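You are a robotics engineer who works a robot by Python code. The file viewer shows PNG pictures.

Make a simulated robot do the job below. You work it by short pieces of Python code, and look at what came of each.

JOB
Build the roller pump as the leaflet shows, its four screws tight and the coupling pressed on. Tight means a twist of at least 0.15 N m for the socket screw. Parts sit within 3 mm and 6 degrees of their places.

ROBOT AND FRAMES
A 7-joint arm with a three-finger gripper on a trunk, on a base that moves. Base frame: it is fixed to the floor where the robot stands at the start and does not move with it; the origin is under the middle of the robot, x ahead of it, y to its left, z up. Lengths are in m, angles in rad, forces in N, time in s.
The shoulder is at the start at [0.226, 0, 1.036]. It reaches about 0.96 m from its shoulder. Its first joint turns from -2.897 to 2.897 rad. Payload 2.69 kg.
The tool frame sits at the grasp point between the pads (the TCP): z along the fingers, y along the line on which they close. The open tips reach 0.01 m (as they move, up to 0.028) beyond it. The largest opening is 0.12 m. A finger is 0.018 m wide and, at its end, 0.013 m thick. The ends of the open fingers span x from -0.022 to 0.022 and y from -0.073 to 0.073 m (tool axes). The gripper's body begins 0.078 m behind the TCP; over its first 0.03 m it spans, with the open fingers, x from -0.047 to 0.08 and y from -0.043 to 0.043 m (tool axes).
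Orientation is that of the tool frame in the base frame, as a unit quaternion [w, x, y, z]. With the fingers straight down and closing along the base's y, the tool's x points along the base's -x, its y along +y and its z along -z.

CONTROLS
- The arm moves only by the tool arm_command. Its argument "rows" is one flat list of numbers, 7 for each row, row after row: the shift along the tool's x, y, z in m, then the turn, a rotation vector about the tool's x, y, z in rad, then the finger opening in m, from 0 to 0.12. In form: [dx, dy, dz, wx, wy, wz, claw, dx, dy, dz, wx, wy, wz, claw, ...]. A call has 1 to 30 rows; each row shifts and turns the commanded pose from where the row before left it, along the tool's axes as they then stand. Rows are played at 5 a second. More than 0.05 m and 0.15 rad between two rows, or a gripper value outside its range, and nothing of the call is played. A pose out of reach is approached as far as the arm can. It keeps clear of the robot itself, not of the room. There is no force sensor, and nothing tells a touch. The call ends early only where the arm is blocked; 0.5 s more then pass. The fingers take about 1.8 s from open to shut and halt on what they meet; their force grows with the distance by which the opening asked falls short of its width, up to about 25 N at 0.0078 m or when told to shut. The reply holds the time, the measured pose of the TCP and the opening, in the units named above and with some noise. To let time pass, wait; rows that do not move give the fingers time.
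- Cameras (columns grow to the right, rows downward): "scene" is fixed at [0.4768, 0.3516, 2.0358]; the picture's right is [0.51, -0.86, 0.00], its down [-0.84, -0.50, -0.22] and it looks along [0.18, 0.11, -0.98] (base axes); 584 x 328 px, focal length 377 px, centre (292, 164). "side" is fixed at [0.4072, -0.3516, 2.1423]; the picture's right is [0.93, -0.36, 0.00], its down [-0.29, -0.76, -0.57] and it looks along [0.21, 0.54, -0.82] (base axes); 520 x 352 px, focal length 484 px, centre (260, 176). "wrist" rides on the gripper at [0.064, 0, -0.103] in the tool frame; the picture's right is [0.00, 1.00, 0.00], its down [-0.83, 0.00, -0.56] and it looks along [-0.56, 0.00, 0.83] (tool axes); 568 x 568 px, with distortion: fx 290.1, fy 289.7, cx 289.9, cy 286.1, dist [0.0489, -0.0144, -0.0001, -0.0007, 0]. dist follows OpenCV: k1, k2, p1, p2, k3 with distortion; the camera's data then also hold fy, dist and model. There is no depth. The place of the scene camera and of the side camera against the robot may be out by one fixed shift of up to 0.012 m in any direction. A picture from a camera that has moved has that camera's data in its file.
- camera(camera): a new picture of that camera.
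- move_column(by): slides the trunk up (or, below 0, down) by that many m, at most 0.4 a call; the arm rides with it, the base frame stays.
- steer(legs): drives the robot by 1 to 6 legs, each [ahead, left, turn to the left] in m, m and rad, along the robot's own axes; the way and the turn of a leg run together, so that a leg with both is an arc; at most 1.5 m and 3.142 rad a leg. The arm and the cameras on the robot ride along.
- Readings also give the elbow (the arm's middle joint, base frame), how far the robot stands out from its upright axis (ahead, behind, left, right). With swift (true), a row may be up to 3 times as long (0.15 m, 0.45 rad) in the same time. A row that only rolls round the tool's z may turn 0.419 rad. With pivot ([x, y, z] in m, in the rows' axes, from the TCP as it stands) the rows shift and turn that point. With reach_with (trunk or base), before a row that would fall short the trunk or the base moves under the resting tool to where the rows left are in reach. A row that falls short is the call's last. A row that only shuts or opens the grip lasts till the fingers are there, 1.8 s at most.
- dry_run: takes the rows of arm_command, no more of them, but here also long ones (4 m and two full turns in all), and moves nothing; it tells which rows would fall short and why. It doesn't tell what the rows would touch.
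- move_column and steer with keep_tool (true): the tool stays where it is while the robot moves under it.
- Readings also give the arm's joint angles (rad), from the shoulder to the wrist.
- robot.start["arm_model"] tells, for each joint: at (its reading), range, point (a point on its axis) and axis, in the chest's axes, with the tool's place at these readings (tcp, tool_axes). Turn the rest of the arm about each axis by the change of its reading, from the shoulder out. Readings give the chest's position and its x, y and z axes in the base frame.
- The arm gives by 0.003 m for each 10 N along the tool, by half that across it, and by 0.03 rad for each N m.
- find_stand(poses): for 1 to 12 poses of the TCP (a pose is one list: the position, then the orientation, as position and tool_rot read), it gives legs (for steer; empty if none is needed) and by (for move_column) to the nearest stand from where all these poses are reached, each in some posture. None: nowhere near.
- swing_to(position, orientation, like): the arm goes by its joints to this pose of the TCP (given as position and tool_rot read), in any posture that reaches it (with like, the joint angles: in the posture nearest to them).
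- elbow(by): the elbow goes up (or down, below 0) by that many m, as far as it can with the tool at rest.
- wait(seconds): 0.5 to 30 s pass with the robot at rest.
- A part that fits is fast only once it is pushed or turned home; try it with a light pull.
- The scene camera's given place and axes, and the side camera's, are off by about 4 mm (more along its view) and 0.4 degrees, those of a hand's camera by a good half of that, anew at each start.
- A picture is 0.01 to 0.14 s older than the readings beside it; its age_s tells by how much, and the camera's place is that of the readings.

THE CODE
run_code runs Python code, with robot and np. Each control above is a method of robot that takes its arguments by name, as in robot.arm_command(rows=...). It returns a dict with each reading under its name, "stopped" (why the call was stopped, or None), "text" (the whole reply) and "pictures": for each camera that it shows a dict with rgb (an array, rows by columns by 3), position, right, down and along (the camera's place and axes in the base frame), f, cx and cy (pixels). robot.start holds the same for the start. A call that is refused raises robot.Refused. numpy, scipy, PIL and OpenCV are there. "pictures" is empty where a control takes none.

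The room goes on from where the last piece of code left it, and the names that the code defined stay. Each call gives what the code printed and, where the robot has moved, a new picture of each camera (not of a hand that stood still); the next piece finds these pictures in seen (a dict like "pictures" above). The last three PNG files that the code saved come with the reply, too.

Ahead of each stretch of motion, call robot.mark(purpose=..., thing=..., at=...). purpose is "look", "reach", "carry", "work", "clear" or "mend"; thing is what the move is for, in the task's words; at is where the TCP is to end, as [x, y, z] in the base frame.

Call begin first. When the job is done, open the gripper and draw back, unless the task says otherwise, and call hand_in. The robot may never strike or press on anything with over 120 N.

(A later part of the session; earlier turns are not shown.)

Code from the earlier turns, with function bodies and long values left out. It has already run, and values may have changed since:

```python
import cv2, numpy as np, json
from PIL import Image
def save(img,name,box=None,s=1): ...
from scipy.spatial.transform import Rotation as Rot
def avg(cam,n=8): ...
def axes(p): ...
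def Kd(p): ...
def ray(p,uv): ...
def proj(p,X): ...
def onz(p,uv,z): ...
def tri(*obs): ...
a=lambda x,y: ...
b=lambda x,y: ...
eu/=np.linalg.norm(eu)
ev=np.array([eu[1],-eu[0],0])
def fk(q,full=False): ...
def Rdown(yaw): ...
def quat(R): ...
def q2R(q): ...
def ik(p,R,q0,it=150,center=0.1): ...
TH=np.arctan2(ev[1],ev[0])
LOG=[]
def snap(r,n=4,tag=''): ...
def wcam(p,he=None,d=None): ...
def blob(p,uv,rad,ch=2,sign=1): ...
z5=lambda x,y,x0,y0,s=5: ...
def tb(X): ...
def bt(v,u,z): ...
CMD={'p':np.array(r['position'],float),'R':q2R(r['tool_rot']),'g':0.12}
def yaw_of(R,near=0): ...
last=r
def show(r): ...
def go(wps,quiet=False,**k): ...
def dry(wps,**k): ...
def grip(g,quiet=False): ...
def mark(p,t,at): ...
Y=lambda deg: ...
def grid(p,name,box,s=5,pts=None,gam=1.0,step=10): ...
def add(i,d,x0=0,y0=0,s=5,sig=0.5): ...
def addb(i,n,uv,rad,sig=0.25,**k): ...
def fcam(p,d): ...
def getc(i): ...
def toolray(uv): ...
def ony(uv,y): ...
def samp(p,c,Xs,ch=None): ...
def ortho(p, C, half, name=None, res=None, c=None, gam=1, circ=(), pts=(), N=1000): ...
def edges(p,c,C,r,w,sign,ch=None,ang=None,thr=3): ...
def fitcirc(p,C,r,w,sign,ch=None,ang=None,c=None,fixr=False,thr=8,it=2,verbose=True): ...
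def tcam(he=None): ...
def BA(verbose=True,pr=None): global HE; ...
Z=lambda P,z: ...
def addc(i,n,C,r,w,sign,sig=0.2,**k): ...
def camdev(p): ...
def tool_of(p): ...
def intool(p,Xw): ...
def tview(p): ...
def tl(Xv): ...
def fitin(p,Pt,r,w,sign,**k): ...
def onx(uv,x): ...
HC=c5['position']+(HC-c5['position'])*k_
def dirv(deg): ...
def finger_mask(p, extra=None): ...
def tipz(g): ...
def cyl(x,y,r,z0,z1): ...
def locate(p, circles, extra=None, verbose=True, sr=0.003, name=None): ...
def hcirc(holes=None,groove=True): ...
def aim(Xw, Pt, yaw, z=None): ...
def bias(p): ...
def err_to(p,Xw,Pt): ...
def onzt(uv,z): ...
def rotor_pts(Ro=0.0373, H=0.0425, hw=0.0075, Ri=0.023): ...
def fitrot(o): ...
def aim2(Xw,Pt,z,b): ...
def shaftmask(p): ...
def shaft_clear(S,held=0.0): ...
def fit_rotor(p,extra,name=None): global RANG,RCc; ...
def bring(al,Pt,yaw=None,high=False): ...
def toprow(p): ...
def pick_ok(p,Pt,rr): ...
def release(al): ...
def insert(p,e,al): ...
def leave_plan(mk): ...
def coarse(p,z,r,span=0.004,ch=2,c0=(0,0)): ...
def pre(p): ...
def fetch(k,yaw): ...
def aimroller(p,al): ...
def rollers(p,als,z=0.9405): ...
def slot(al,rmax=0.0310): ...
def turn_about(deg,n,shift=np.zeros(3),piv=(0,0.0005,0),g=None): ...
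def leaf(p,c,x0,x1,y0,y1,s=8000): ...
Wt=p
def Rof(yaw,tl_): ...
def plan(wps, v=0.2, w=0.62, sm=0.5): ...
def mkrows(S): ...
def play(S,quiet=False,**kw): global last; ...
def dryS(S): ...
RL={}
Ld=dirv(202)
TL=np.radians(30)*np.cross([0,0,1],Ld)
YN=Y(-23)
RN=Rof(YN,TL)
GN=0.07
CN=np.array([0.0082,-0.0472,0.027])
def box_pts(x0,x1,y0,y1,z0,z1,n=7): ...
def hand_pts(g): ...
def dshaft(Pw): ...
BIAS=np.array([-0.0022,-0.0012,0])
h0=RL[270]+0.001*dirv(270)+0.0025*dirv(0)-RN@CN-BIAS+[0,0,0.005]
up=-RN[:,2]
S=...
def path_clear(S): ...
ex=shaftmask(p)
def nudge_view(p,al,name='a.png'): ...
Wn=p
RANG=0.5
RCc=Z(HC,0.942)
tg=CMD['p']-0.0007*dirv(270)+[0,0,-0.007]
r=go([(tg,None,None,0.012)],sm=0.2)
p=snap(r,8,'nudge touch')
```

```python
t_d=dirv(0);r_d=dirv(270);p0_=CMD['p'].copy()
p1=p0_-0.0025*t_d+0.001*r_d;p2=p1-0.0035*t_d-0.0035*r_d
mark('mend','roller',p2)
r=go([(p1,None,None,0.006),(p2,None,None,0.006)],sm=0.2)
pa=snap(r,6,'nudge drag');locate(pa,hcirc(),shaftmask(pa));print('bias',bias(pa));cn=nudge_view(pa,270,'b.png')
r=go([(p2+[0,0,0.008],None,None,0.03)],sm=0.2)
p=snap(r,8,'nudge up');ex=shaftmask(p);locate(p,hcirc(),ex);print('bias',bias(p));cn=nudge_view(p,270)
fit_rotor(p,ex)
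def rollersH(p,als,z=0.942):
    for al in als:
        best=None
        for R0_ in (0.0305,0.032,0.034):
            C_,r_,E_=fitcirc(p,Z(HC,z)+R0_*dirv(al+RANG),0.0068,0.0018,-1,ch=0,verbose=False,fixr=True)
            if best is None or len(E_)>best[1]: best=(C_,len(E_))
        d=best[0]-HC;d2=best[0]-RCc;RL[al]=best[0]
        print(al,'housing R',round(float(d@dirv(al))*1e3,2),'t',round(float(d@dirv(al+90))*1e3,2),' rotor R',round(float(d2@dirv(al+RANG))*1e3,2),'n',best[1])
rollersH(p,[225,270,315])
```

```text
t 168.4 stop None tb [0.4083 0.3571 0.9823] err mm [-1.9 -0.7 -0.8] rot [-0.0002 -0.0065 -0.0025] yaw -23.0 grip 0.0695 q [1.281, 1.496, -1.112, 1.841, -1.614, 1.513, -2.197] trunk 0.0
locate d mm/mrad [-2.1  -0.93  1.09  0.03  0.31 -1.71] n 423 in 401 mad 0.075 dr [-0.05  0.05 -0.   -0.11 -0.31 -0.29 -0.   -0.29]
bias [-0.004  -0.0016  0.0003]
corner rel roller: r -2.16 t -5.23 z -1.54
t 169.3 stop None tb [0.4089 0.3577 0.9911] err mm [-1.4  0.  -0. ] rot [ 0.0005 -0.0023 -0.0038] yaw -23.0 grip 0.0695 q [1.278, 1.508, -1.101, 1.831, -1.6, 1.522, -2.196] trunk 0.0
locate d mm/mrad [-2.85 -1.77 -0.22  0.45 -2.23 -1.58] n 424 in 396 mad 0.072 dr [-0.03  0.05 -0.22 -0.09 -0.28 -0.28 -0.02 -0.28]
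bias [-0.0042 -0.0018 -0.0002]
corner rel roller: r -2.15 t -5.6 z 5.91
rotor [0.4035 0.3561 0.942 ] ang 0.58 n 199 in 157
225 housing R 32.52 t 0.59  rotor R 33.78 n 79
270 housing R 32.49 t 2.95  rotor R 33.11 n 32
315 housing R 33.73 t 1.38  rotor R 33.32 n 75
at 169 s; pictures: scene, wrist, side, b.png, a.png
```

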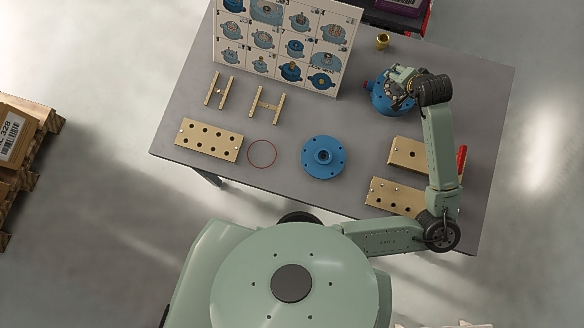

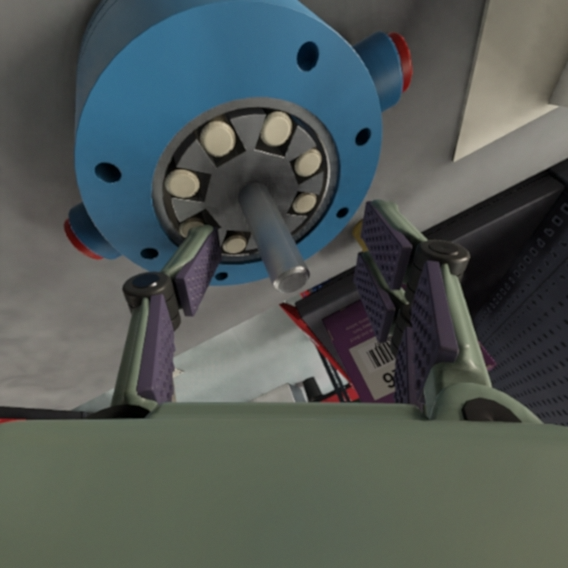

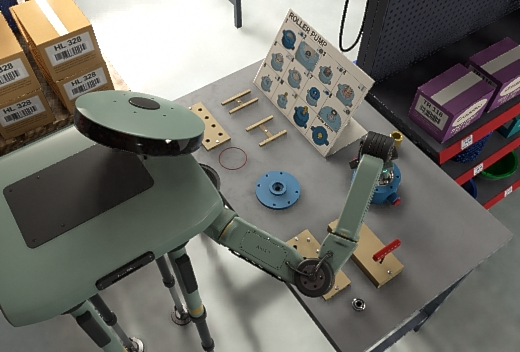

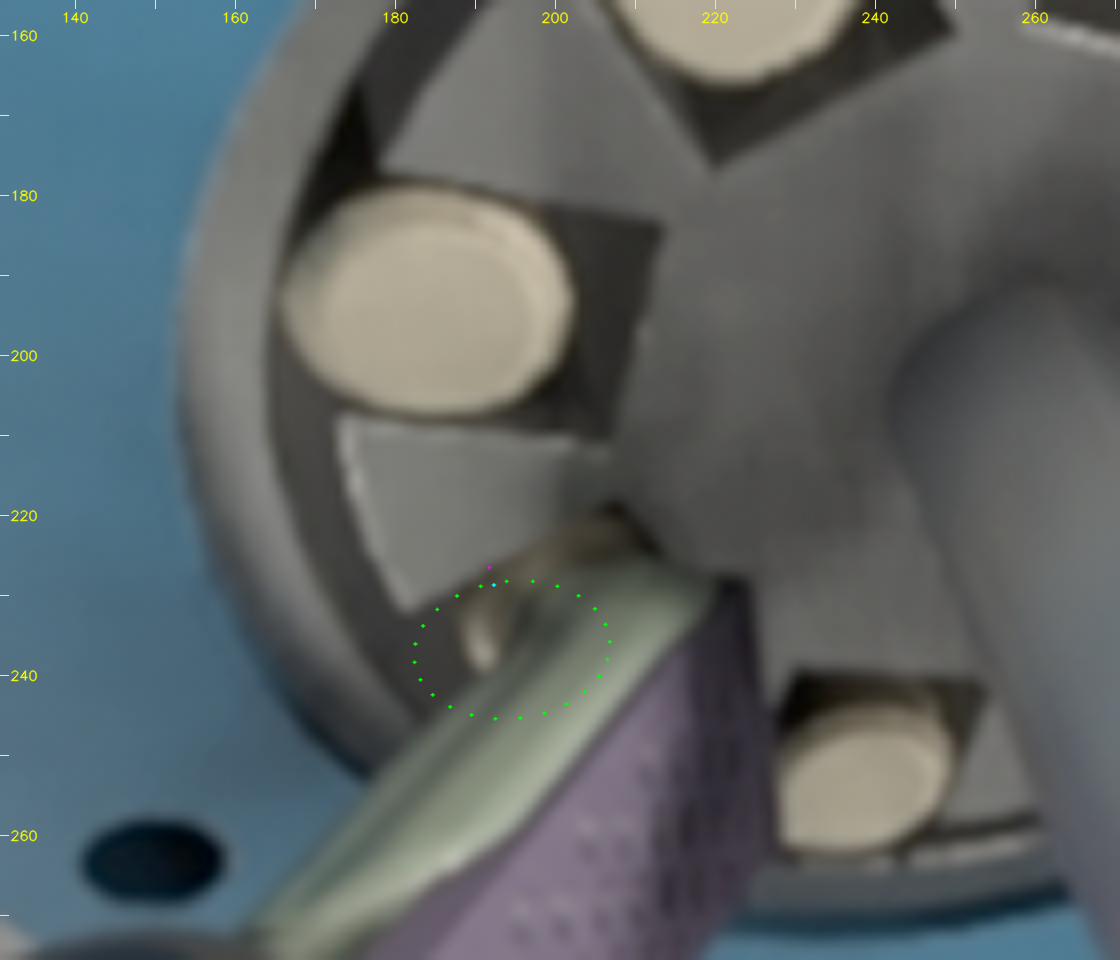

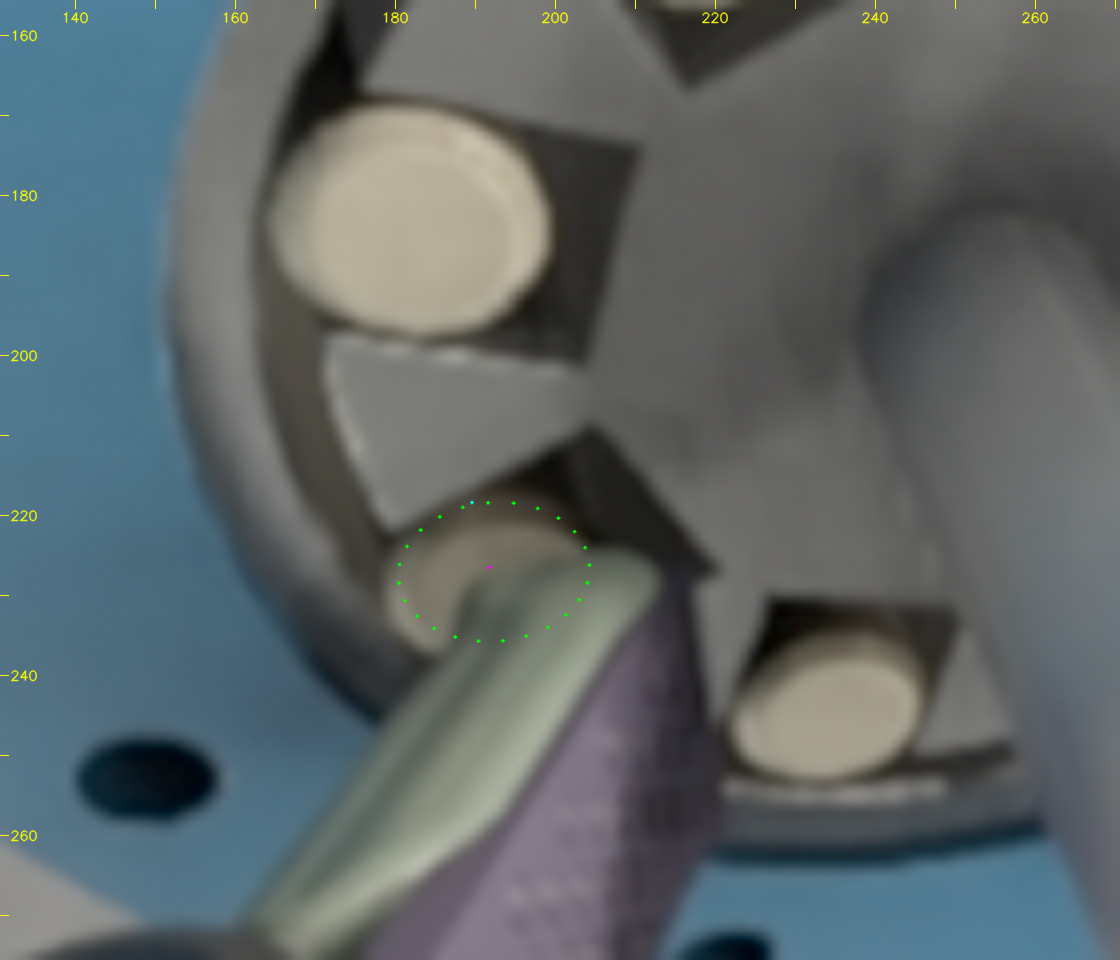

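```python
import inspect, time
p=snap(last,8,'resume')
save(p['rgb'],'a.png',None,2)
save(avg('scene',6)['rgb'],'b.png',None,2)
save(avg('side',6)['rgb'],'c.png',None,2)
```

```text
at 169 s; pictures: a.png, b.png, c.png
```

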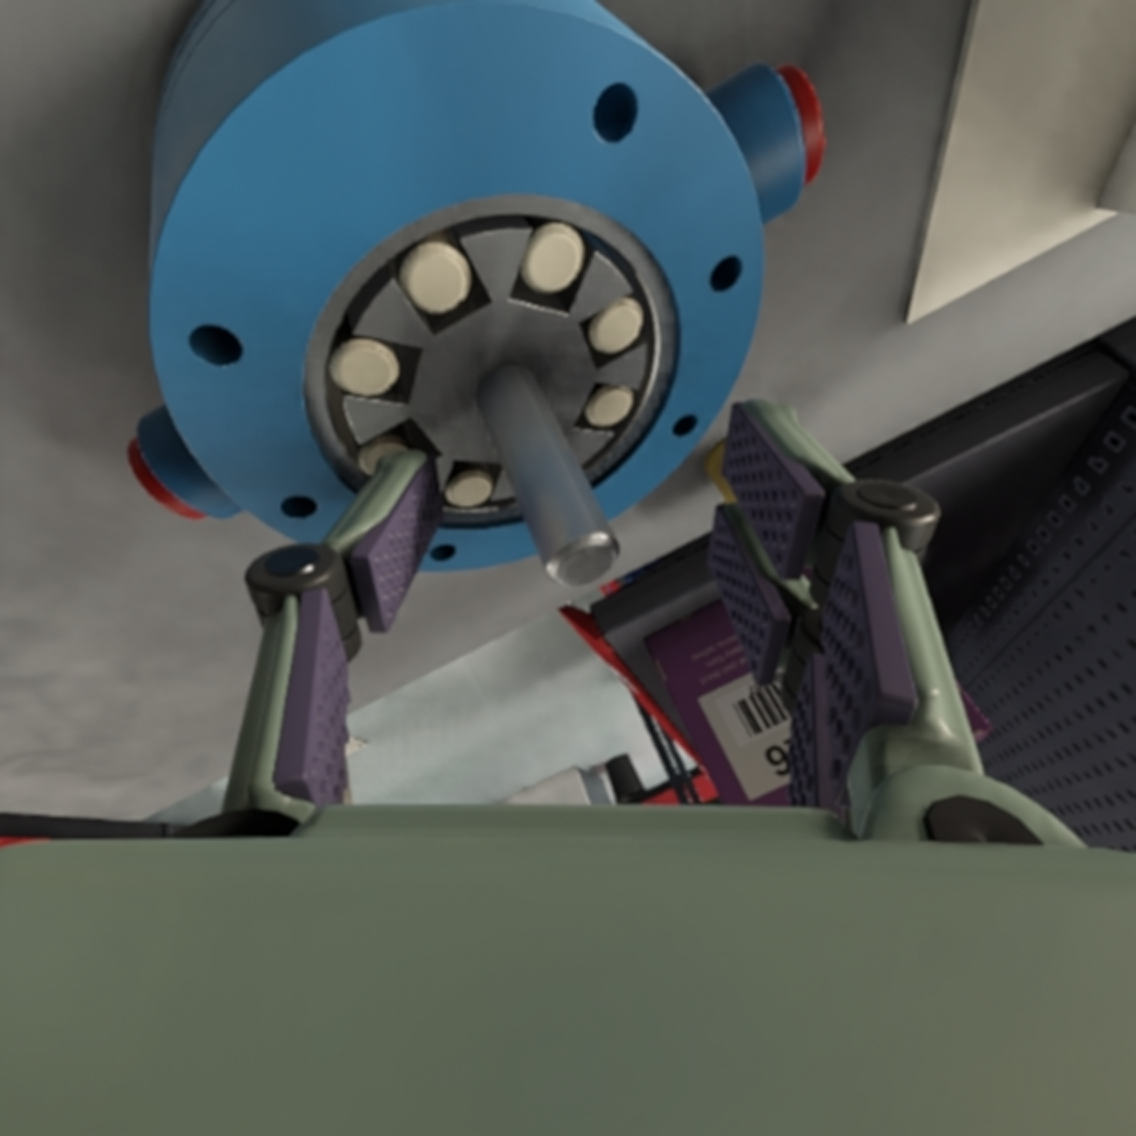

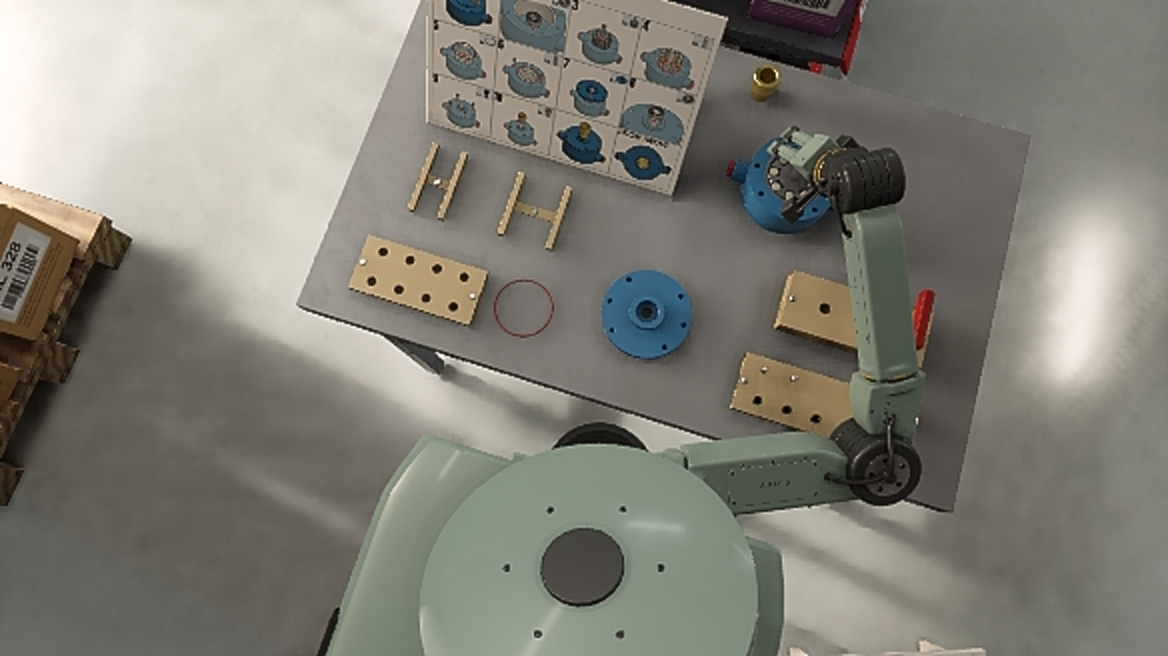

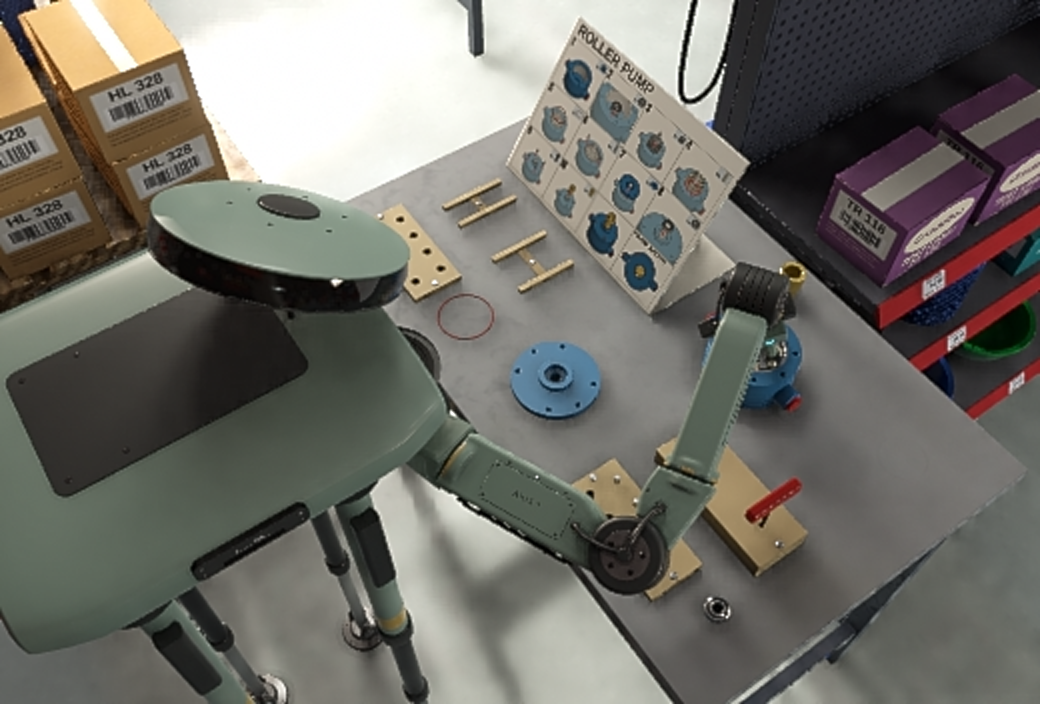

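```python
locate(p,hcirc(),shaftmask(p))
print('bias',np.round(bias(p)*1e3,2),'RCc',tb(RCc),'HC',tb(HC),'RANG',RANG,'TH',np.degrees(TH))
rollersH(p,[0,45,90,135,180,225,315])
ortho(p,Z(HC,0.942),0.05,'a.png',gam=0.6,circ=[(RL[k],0.0068) for k in RL])
ortho(p,Z(HC,0.942)+0.033*dirv(290),0.025,'b.png',gam=0.5)
nudge_view(p,270,'c.png')
print([ (i,l['tag']) for i,l in enumerate(LOG)][-12:])
print(np.round(CN*1e3,1),tb(RL[270]))
```

```text
locate d mm/mrad [-2.84 -1.8  -0.23  0.98 -2.09 -1.49] n 423 in 391 mad 0.065 dr [-0.02  0.05 -0.17 -0.1  -0.31 -0.28 -0.02 -0.29]
bias [-4.24 -1.79 -0.26] RCc [0.4035 0.3561 0.942 ] HC [0.4023 0.3555 0.9443] RANG 0.5790983360001867 TH 13.104767299972027
0 housing R 28.88 t 1.76  rotor R 27.72 n 6
45 housing R 32.61 t 0.59  rotor R 31.36 n 59
90 housing R 31.79 t -0.0  rotor R 31.19 n 51
135 housing R 32.97 t -0.02  rotor R 33.39 n 65
180 housing R 31.85 t -0.09  rotor R 33.03 n 72
225 housing R 32.67 t 0.55  rotor R 33.92 n 82
315 housing R 33.43 t 0.93  rotor R 33.02 n 60
corner rel roller: r -0.37 t -8.04 z 5.89
[(55, 'turned'), (56, 'turned free'), (57, 'turned back'), (58, 'turned back2'), (59, 'turn60'), (60, 'rollers top'), (61, 'leaflet close'), (62, 'nudge hover'), (63, 'nudge touch'), (64, 'nudge drag'), (65, 'nudge up'), (66, 'resume')]
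[  8.2 -47.2  27. ] [0.4052 0.323  0.942 ]
at 169 s; pictures: a.png, b.png, c.png
```

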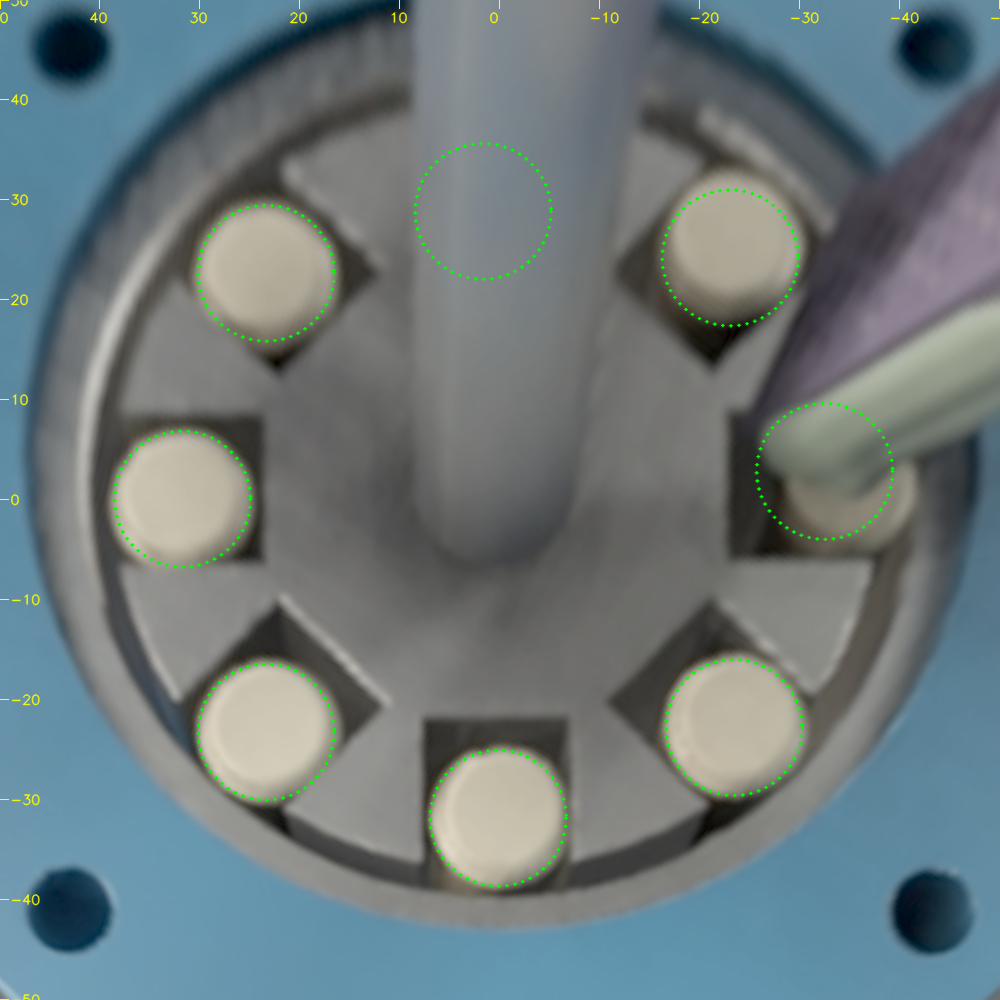

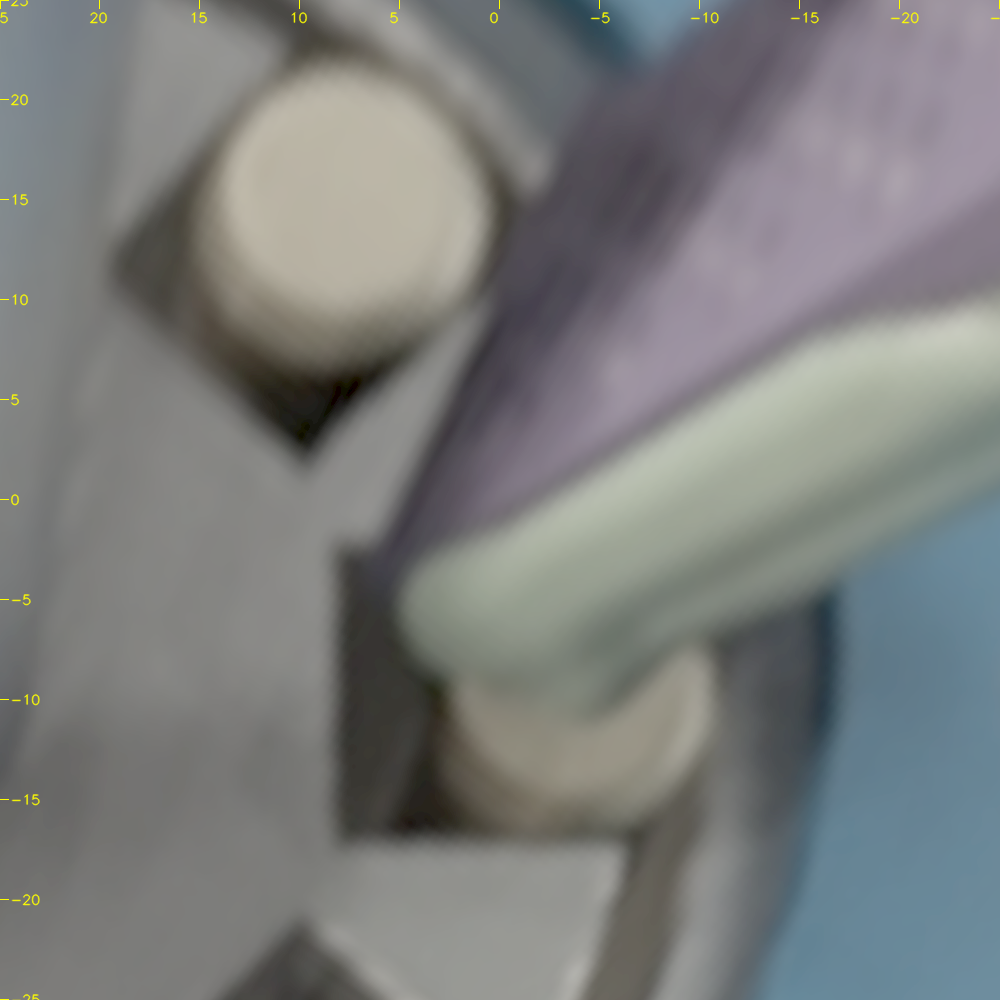

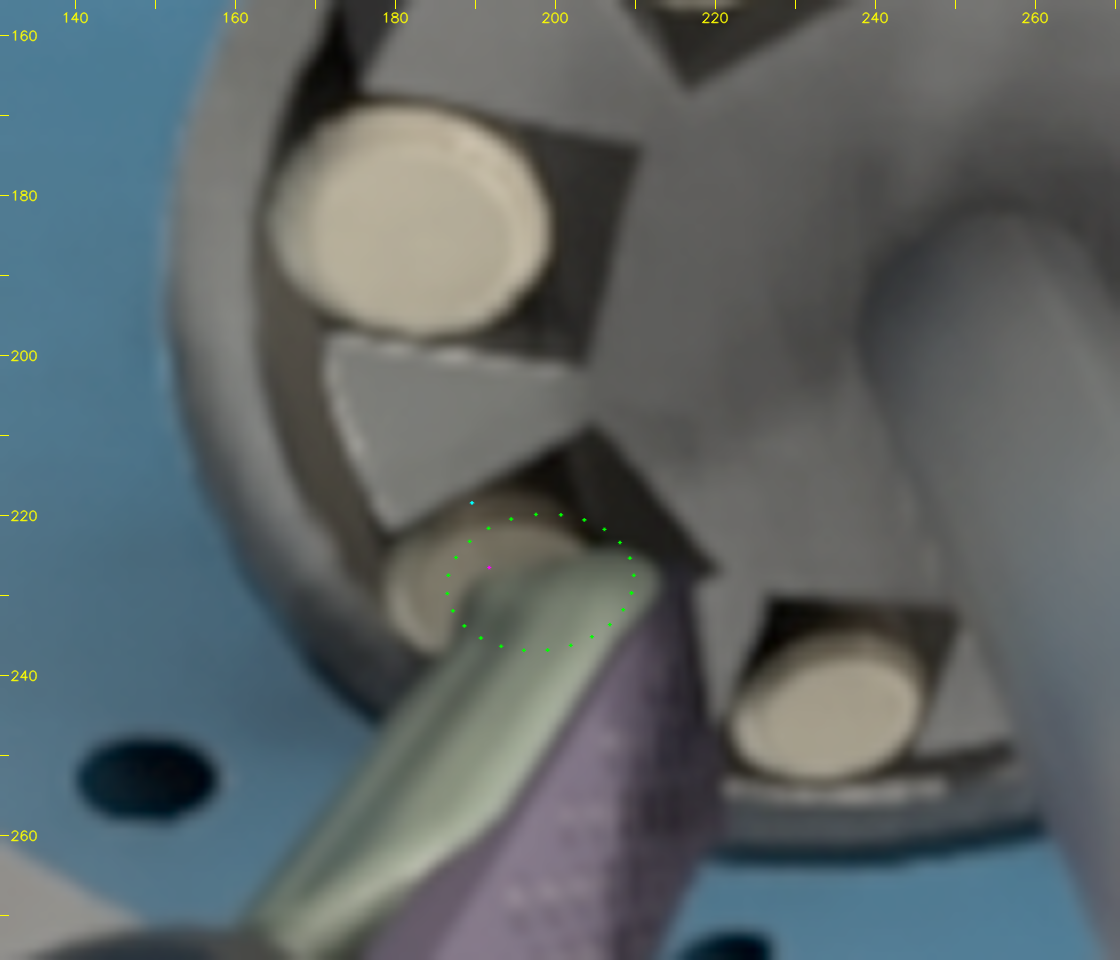

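```python
p60=LOG[60]
rollersH(p60,[0,45,90,135,180,225,270,315])
ortho(p60,Z(HC,0.942),0.05,'a.png',gam=0.6,circ=[(RL[k],0.0068) for k in RL])
ims=[]
for i in (62,63,64,65):
    t_,R_=tool_of(LOG[i]);cn=t_+R_@CN;d=cn-RL[270]
    print(i,'corner r,t,z',np.round([d@dirv(270)*1e3,d@dirv(0)*1e3,(cn[2]-.942)*1e3],2))
    ims.append(ortho(LOG[i],Z(RL[270],0.942),0.016,None,gam=0.5,circ=[(RL[270],0.0068)],pts=[cn],N=600))
Image.fromarray(np.vstack([np.hstack(ims[:2]),np.hstack(ims[2:])])).save('b.png')
```

```text
0 housing R 32.26 t 1.38  rotor R 31.1 n 76
45 housing R 32.03 t 0.84  rotor R 30.79 n 71
90 housing R 31.91 t 0.27  rotor R 31.32 n 48
135 housing R 32.64 t -0.16  rotor R 33.06 n 37
180 housing R 31.71 t -0.12  rotor R 32.88 n 58
225 housing R 31.86 t -0.15  rotor R 33.11 n 31
270 housing R 34.61 t 1.27  rotor R 35.22 n 61
315 housing R 33.45 t 0.96  rotor R 33.04 n 81
62 corner r,t,z [1.53 0.87 4.93]
63 corner r,t,z [ 0.61 -1.35 -1.16]
64 corner r,t,z [-2.51 -5.98 -1.54]
65 corner r,t,z [-2.5  -6.35  5.91]
at 169 s; pictures: a.png, b.png
```

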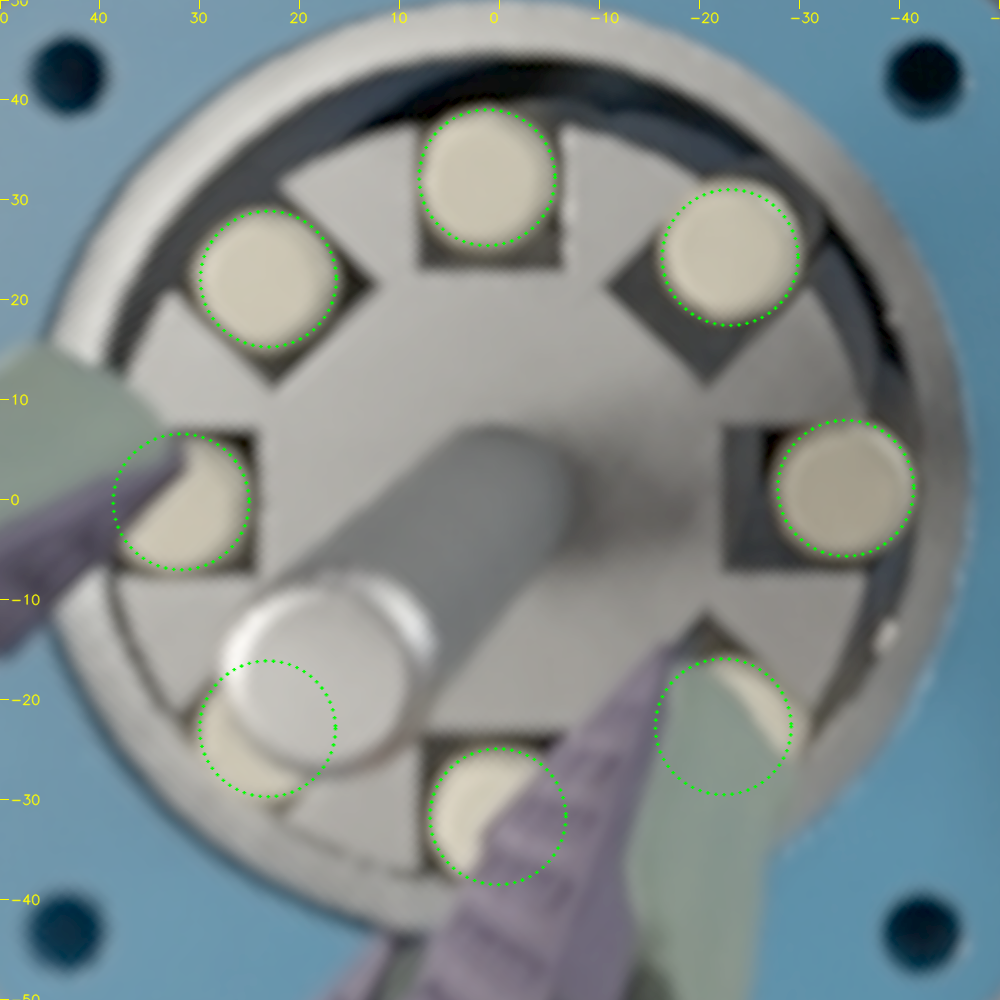

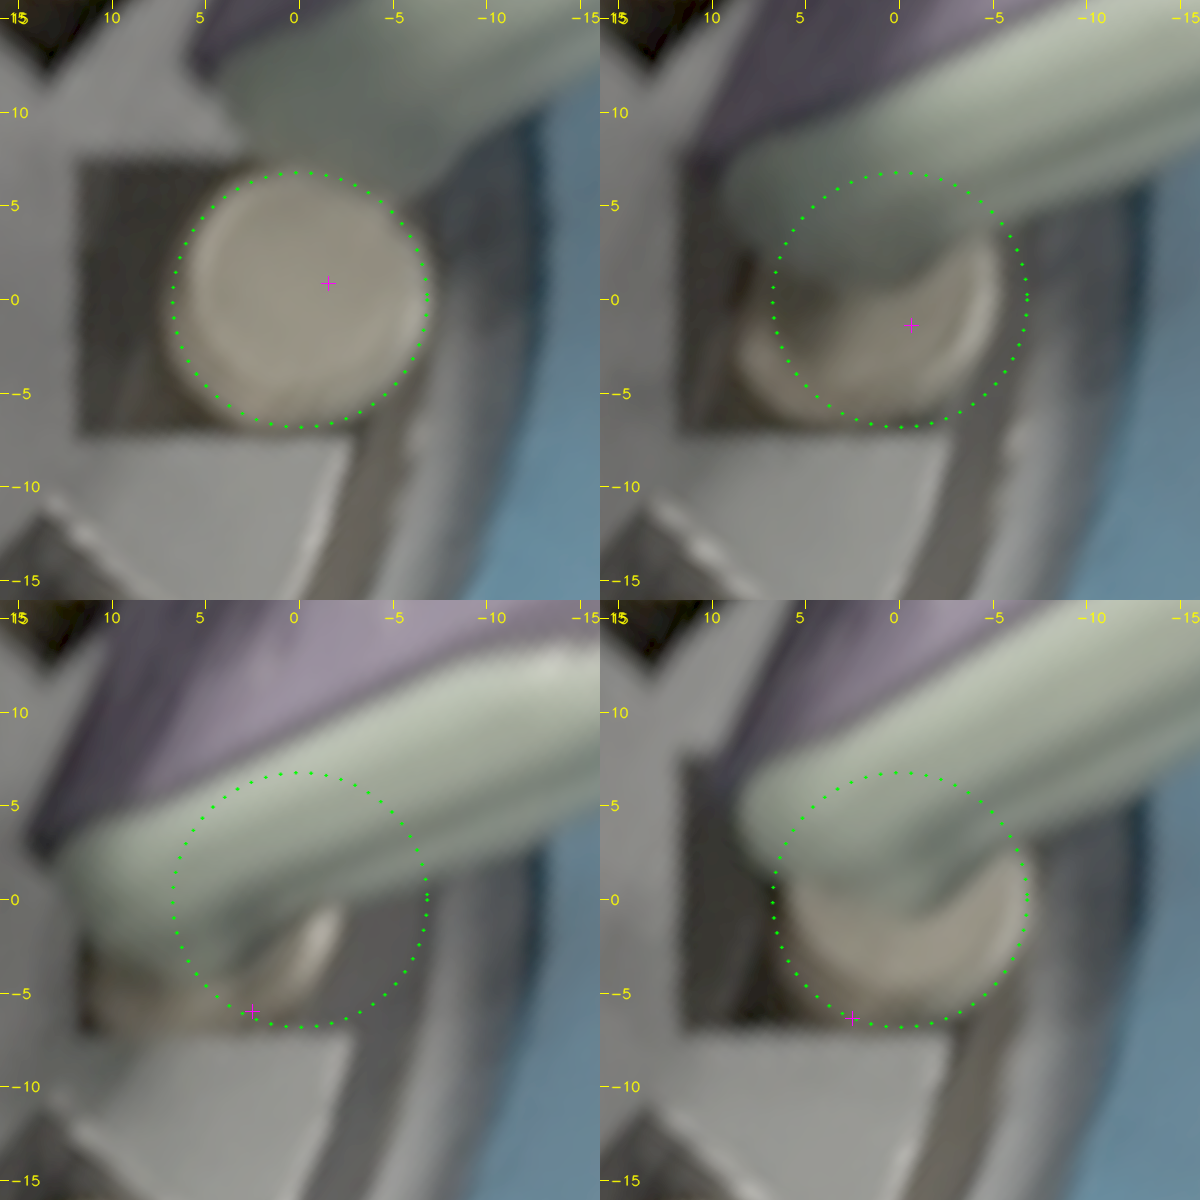

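```python
import itertools
def rsim(path,Kf,mu,muF,tor,gap,dz,kc=10.,steps=7000,dt=0.04,clear=0.7):
    # x = inward, y = towards the loaded wall, z up; mm and N. path: waypoints of the finger (rel. roller top centre)
    B=len(mu);r=7.;L=42.
    c=np.zeros((B,3));c[:,2]=L/2;th=np.zeros((B,2));v=np.zeros((B,3));w=np.zeros((B,3));phi=np.zeros(B)
    path=np.array(path,float);sl=np.r_[0,np.cumsum(np.maximum(np.linalg.norm(np.diff(path,axis=0),axis=1),1))];sl=sl/sl[-1]*0.88
    f=np.tile(path[0]+[0,0,L],(B,1));f[:,2]+=dz;fv=np.zeros((B,3))
    an=np.arange(12)*np.pi/6
    loc=[(r*np.cos(t),r*np.sin(t),-L/2) for t in an];nr=[(0,0,1)]*12;off=[np.zeros(B)]*12
    for (nx,ny,o) in ((-1,0,-(r+5.)*np.ones(B)),(1,0,-(r+.05)*np.ones(B)),(0,-1,-(r+gap)),(0,1,-(r+clear-gap))):
        for zz in(-L/2,L/2): loc.append((-nx*r,-ny*r,zz));nr.append((nx,ny,0));off.append(o)
    loc=np.array(loc);nr=np.array(nr,float);off=np.array(off).T;kk=np.r_[np.ones(12)*kc/3,np.ones(8)*kc]
    S=np.zeros((B,20,3));SF=np.zeros((B,4));I=np.array([159,159,24.5]);Nmax=np.zeros(B)
    for i in range(steps):
        t=i/steps;cmd=np.array([np.interp(t,sl,path[:,j]) for j in range(3)])+[0,0,L];cmd=cmd+np.c_[0*dz,0*dz,dz]
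        R=Rot.from_rotvec(np.c_[th,0*phi]).as_matrix();rp=np.einsum('bij,kj->bki',R,loc)
        pen=off-((c[:,None]+rp)*nr).sum(2);N=np.maximum(pen,0)*kk
        vp=v[:,None]+np.cross(w[:,None],rp);vn=(vp*nr).sum(2);vt=vp-vn[...,None]*nr
        N=np.maximum(N-(pen>0)*vn*0.5,0)
        S-=vt*dt*kk[:,None];m=np.linalg.norm(S,axis=2)+1e-12;S*=np.minimum(1,mu[:,None]*N/m)[...,None]
        Fc=N[...,None]*nr+S;F=Fc.sum(1);M=np.cross(rp,Fc).sum(1)
        n=R[:,:,2];rf=f-c;h=(rf*n).sum(1);rad=np.linalg.norm(rf-h[:,None]*n,axis=1);NF=np.maximum(L/2-h,0)*kc*(rad<r)
        vr=v+np.cross(w,rf)-fv;vr-=(vr*n).sum(1)[:,None]*n
        SF[:,:3]-=vr*dt*kc;SF[:,3]-=w[:,2]*tor*dt*kc;m=np.linalg.norm(SF,axis=1)+1e-12;SF*=np.minimum(1,muF*NF/m)[:,None]
        FF=-NF[:,None]*n+SF[:,:3];F+=FF;M+=np.cross(rf,FF);M[:,2]+=SF[:,3]*tor;F[:,2]-=0.08
        Nmax=np.maximum(Nmax,NF)
        v+=dt*(F-0.25*v);w+=dt*(M/I-0.25*w);c+=dt*v;th+=dt*w[:,:2];phi+=dt*w[:,2]
        fv+=dt*((cmd-f)@Kf-FF-0.15*(fv))*5;f+=dt*fv
    bot=c-R[:,:,2]*L/2
    return bot[:,0],Nmax
def Ksoft(az,el,ks=0.2,kh=3.):
    a_=np.array([np.cos(np.radians(az))*np.cos(np.radians(el)),np.sin(np.radians(az))*np.cos(np.radians(el)),np.sin(np.radians(el))]);return kh*np.eye(3)-(kh-ks)*np.outer(a_,a_)
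G=np.array(list(itertools.product([0.2,0.35,0.7],[0.4,0.8,1.3],[0,4.],[0.05,0.6],[-0.3,0.3])))
def trial(name,path,Kf,**k):
    t0=time.time();x,Nm=rsim(path,Kf,*G.T.copy(),**k)
    print(name,'mean',x.mean().round(2),'frac>1.8',(x>1.8).mean().round(2),'N',np.median(Nm).round(1),'|',{n:[float(x[G[:,j]==val].mean().round(1)) for val in np.unique(G[:,j])] for j,n in enumerate(['mu','muF','tor','gap','dz'])},round(time.time()-t0,1))
    return x
trial('first try',[(-.5,0,1),(-.5,0,-.5),(2.5,4.5,-.8),(2.5,4.5,3)],Ksoft(-23,15))
trial('S1 sweep',[(-.5,-4.5,.6),(-.5,-4,.2),(-.5,4.5,-1),(-.5,4.5,3)],Ksoft(-23,15))
trial('S2 stiff',[(0,-3.5,.6),(0,-3,0),(0,-1,-.8),(4,3.5,-.8),(4,3.5,3)],3*np.eye(3))
trial('S4 strut',[(0,-2,.6),(0,-2,-1),(5,-2,-1),(5,-2,3)],Ksoft(90,25))
```

```text
first try mean 0.29 frac>1.8 0.0 N 1.2 | {'mu': [0.4, 0.2, 0.2], 'muF': [0.1, 0.3, 0.4], 'tor': [0.4, 0.2], 'gap': [0.5, 0.1], 'dz': [0.2, 0.4]} 3.5
S1 sweep mean 0.25 frac>1.8 0.0 N 0.9 | {'mu': [0.4, 0.3, 0.1], 'muF': [0.0, 0.2, 0.5], 'tor': [0.3, 0.2], 'gap': [0.3, 0.2], 'dz': [0.4, 0.1]} 3.5
S2 stiff mean 1.34 frac>1.8 0.35 N 1.8 | {'mu': [1.8, 1.3, 1.0], 'muF': [0.2, 1.5, 2.3], 'tor': [1.7, 1.0], 'gap': [1.3, 1.4], 'dz': [1.3, 1.4]} 3.5
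S4 strut mean 0.27 frac>1.8 0.03 N 1.9 | {'mu': [0.7, 0.1, 0.0], 'muF': [0.2, 0.3, 0.3], 'tor': [0.5, 0.0], 'gap': [0.4, 0.1], 'dz': [0.2, 0.3]} 4.7
at 169 s; pictures: none, as the robot has not moved
```

```python
K3=3*np.eye(3)
G=np.array(list(itertools.product([0.2,0.35,0.7],[0.6,1.0,1.5],[0,4.],[0.05,0.6],[-0.3,0.3])))
trial('pure tang inner3.5',[(3.5,-4.5,.6),(3.5,-4,0),(3.5,-2,-1),(3.5,4.5,-1),(3.5,4.5,3)],K3)
trial('tang inner2 +3',[(2,-4.5,.6),(2,-4,0),(2,-2,-1),(5,5,-1),(5,5,3)],K3)
trial('tang inner4 +3',[(4,-4.5,.6),(4,-4,0),(4,-2,-1),(7,5,-1),(7,5,3)],K3)
trial('tang 0 +4',[(0,-5.5,.6),(0,-5,0),(0,-3,-1),(4,5.5,-1),(4,5.5,3)],K3)
trial('tang -2 +4',[(-2,-5.5,.6),(-2,-5,0),(-2,-3,-1),(2,5.5,-1),(2,5.5,3)],K3)
trial('tang -4 +4',[(-4,-3.5,.6),(-4,-3,0),(-4,-1,-1),(0,5.5,-1),(0,5.5,3)],K3)
trial('outer edge push',[(-6,0,.6),(-6,0,-1),(-2,0,-1),(-2,0,3)],K3)
trial('near wall',[(0,2,.6),(0,2.5,0),(0,4,-1),(4,6.5,-1),(4,6.5,3)],K3)
trial('soft outer sweep',[(-3.5,-4.5,.6),(-3.5,-4,.2),(-3.5,4.5,-1),(-3.5,4.5,3)],Ksoft(-23,15))
```

```text
pure tang inner3.5 mean 0.9 frac>1.8 0.07 N 2.3 | {'mu': [1.4, 0.8, 0.5], 'muF': [0.5, 1.0, 1.2], 'tor': [1.1, 0.7], 'gap': [0.9, 0.9], 'dz': [0.8, 1.0]} 3.7
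tang inner2 +3 mean 1.78 frac>1.8 0.47 N 2.3 | {'mu': [2.3, 1.8, 1.3], 'muF': [1.2, 1.8, 2.3], 'tor': [2.0, 1.6], 'gap': [1.8, 1.8], 'dz': [1.7, 1.9]} 3.4
tang inner4 +3 mean 1.83 frac>1.8 0.25 N 2.3 | {'mu': [2.2, 1.9, 1.4], 'muF': [1.6, 1.5, 2.3], 'tor': [2.3, 1.3], 'gap': [1.8, 1.9], 'dz': [1.5, 2.1]} 3.3
tang 0 +4 mean 1.69 frac>1.8 0.43 N 2.3 | {'mu': [2.3, 1.8, 1.0], 'muF': [0.9, 1.8, 2.4], 'tor': [1.8, 1.5], 'gap': [1.7, 1.7], 'dz': [1.7, 1.7]} 3.4
tang -2 +4 mean 0.52 frac>1.8 0.0 N 2.3 | {'mu': [0.6, 0.6, 0.4], 'muF': [0.1, 0.4, 1.0], 'tor': [0.7, 0.4], 'gap': [0.5, 0.6], 'dz': [0.5, 0.6]} 3.5
tang -4 +4 mean 0.29 frac>1.8 0.0 N 2.2 | {'mu': [0.9, -0.0, -0.0], 'muF': [0.1, 0.4, 0.4], 'tor': [0.3, 0.3], 'gap': [0.3, 0.3], 'dz': [0.3, 0.3]} 3.7
outer edge push mean 1.3 frac>1.8 0.33 N 3.0 | {'mu': [3.9, -0.0, -0.0], 'muF': [1.3, 1.3, 1.3], 'tor': [1.3, 1.3], 'gap': [1.3, 1.3], 'dz': [1.3, 1.3]} 3.8
near wall mean 0.3 frac>1.8 0.0 N 2.2 | {'mu': [0.4, 0.3, 0.3], 'muF': [0.1, 0.2, 0.6], 'tor': [0.5, 0.1], 'gap': [0.4, 0.3], 'dz': [0.3, 0.3]} 4.4
soft outer sweep mean -0.02 frac>1.8 0.0 N 1.0 | {'mu': [0.0, -0.0, -0.0], 'muF': [-0.0, -0.0, -0.0], 'tor': [-0.0, -0.0], 'gap': [-0.0, -0.0], 'dz': [-0.0, -0.0]} 3.6
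at 169 s; pictures: none, as the robot has not moved
```

```python
trial('zigzag 2',[(2,-4.5,.6),(2,-4,0),(2,-2,-.8),(4.5,4.5,-.8),(4.5,2.5,-.8),(7,-4.5,-.8),(7,-4.5,3)],K3,steps=10000)
trial('zigzag 3',[(2,-4.5,.6),(2,-4,0),(2,-2,-.8),(3.8,4.,-.8),(3.8,2.,-.8),(5.6,-4.,-.8),(5.6,-2,-.8),(7.4,4,-.8),(7.4,4,3)],K3,steps=12000)
trial('zigzag 3 inner3',[(3,-4,.6),(3,-3.5,0),(3,-2,-.8),(4.5,3.5,-.8),(4.5,1.5,-.8),(6,-3.5,-.8),(6,-1.5,-.8),(7.5,3.5,-.8),(7.5,3.5,3)],K3,steps=12000)
def tilt_for(yaw,xdown,ydown):
    R0_=Rdown(yaw);zz_=np.array([-np.sin(np.radians(xdown)),-np.sin(np.radians(ydown)),0])
    d=R0_[:,0]*zz_[0]+R0_[:,1]*zz_[1];s_=np.linalg.norm(d);ax=np.cross([0,0,-1.],d/s_);return (ax*np.arcsin(s_))[:2]
TL2=tilt_for(YN,20,15);R2=Rof(YN,TL2);print(np.round(R2,3))
CP=np.array([0.009,-0.06,0.0115])
def others_clear(S):
    out=[]
    for s in S:
        Rr_=Rof(s[3],s[5:7]);H=hand_pts(s[4]);o=[]
        for k in ('single','double','dk','body'):
            Pw=s[:3]+BIAS+H[k]@Rr_.T;d=Pw-HC;rr_=np.hypot(d[:,0],d[:,1])
            dh=np.where(rr_<0.07,d[:,2],np.hypot(rr_-0.07,np.maximum(d[:,2],0)))
            ds=np.hypot(np.maximum(np.hypot(d@ev,Pw[:,2]-0.921)-0.016,0),np.maximum(np.abs(d@eu)-0.1,0))
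            o.append(min(dh.min(),ds.min(),Pw[:,2].min()-0.88))
        out.append(o)
    return np.round(np.array(out).min(0)*1e3,1)
bz=np.array([-0.0035,-0.0016,0])
tgt=Z(RL[270],0.942+0.006)-0.002*dirv(270)+0.004*dirv(0)
ph=tgt-R2@CP-bz
wps=[(CMD['p']+[0,0,0.012],None,0.085,0.06),(ph+[0,0,0.016],None,0.12,0.06,TL2),(ph,None,None,0.03)]
S=plan(wps);print(tb(ph),path_clear(S),others_clear(S));dryS(S)
```

```text
zigzag 2 mean 2.5 frac>1.8 0.79 N 1.9 | {'mu': [3.4, 2.4, 1.7], 'muF': [1.8, 2.6, 3.1], 'tor': [2.7, 2.3], 'gap': [2.4, 2.6], 'dz': [2.4, 2.6]} 4.8
zigzag 3 mean 2.84 frac>1.8 0.89 N 1.9 | {'mu': [3.6, 2.8, 2.1], 'muF': [2.1, 3.0, 3.4], 'tor': [3.0, 2.6], 'gap': [2.8, 2.9], 'dz': [2.7, 3.0]} 5.7
zigzag 3 inner3 mean 2.78 frac>1.8 0.88 N 1.9 | {'mu': [3.7, 2.6, 2.1], 'muF': [2.1, 2.9, 3.4], 'tor': [3.1, 2.4], 'gap': [2.7, 2.9], 'dz': [2.6, 3.0]} 6.0
[[-0.933  0.212  0.292]
 [ 0.115  0.942 -0.314]
 [-0.342 -0.259 -0.903]]
[0.442  0.3772 0.9459] 0.0033567123747341872 [ 3.1  8.2 30.1 49.4]
12 every row is in reach
at 169 s; pictures: scene, wrist, side
```

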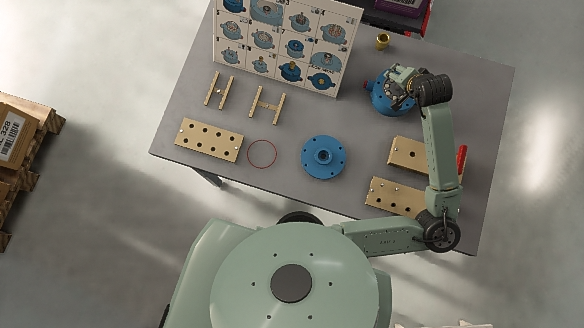

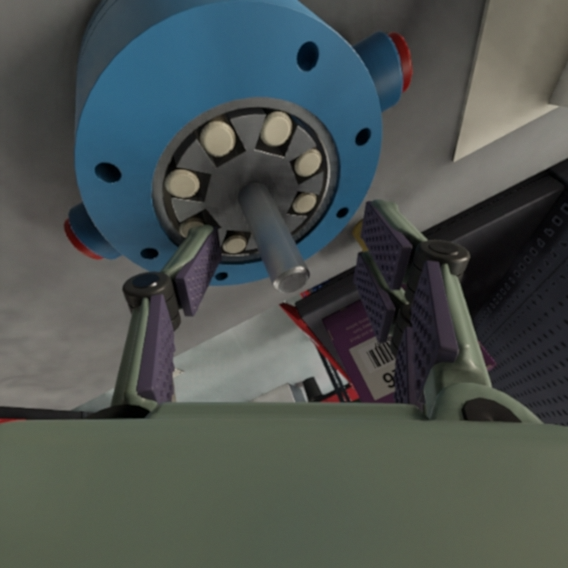

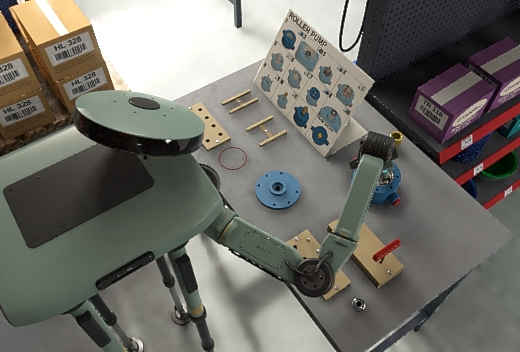

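```python
def hand_pts(g):
    h=g/2;zt=tipz(g)+0.0015;zj=zt-0.0495
    def link(sg,hx):
        o=[]
        for t in np.linspace(0,1,9):
            yc=(h+.0065)*(1-t)+0.0265*t;zc=zj*(1-t)-0.075*t
            o+=[(x,sg*yc+0.0095*np.cos(an),zc+0.0095*np.sin(an)) for x in np.linspace(-hx,hx,5) for an in np.arange(0,6.28,0.785)]
        return np.array(o)
    return {'single':box_pts(-.009,.009,-h-.013,-h,zt-.05,zt,9),'sk':link(-1,.012),'double':box_pts(-.022,.022,h,h+.013,zt-.05,zt),'dk':link(1,.025),'body':box_pts(-.047,.08,-.043,.043,-.13,-.078,11)}
for psi,xd,yd in [(-23,20,15),(-23,20,10),(-23,-20,15),(-10,20,15),(0,20,15),(-45,-20,15),(-45,20,15),(-35,-20,15)]:
    tl_=tilt_for(Y(psi),xd,yd);Rr_=Rof(Y(psi),tl_);cp=CP*[np.sign(xd),1,1];S=[]
    for al,xs,ys in [(270,(2,7.5),(-4,4)),(315,(2,6),(-4,4))]:
        for x_ in xs:
            for y_ in ys:
                S.append(np.r_[Z(RL[al],0.9415)-x_*1e-3*dirv(al)+y_*1e-3*dirv(al+90)-Rr_@cp,Y(psi),0.12,tl_])
    S=np.array(S);S2=S.copy();S2[:,:3]-=BIAS
    print(psi,xd,yd,'shaft',round(path_clear(S[:4])*1e3,1),round(path_clear(S[4:])*1e3,1),others_clear(S2[:4]),others_clear(S2[4:]))
```

```text
-23 20 15 shaft -7.2 -5.2 [-3.4 13.9 16.8 43.9] [-3.4 22.  33.6 42.9]
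-23 20 10 shaft -6.0 -5.1 [-3.4 16.5 23.  49.3] [-3.4 33.3 37.7 48.7]
-23 -20 15 shaft -2.3 3.4 [-3.4  0.  25.9 52.4] [-3.4 14.8 43.8 61.9]
-10 20 15 shaft -6.3 -5.5 [-3.4  0.   2.  45.2] [-3.4  8.7 12.6 43.5]
0 20 15 shaft -5.2 -7.1 [-3.4  0.   6.7 47. ] [-3.4  0.   6.4 43.5]
-45 -20 15 shaft 5.6 2.6 [-3.4 21.2 33.4 57.6] [-3.4 22.  53.4 65.6]
-45 20 15 shaft -6.9 -2.7 [-3.4 21.1 25.4 39.3] [-3.4 22.  43.5 44.8]
-35 -20 15 shaft 2.7 2.8 [-3.4 17.7 29.7 55.4] [-3.4 22.  49.2 64.1]
at 169 s; pictures: none, as the robot has not moved
```

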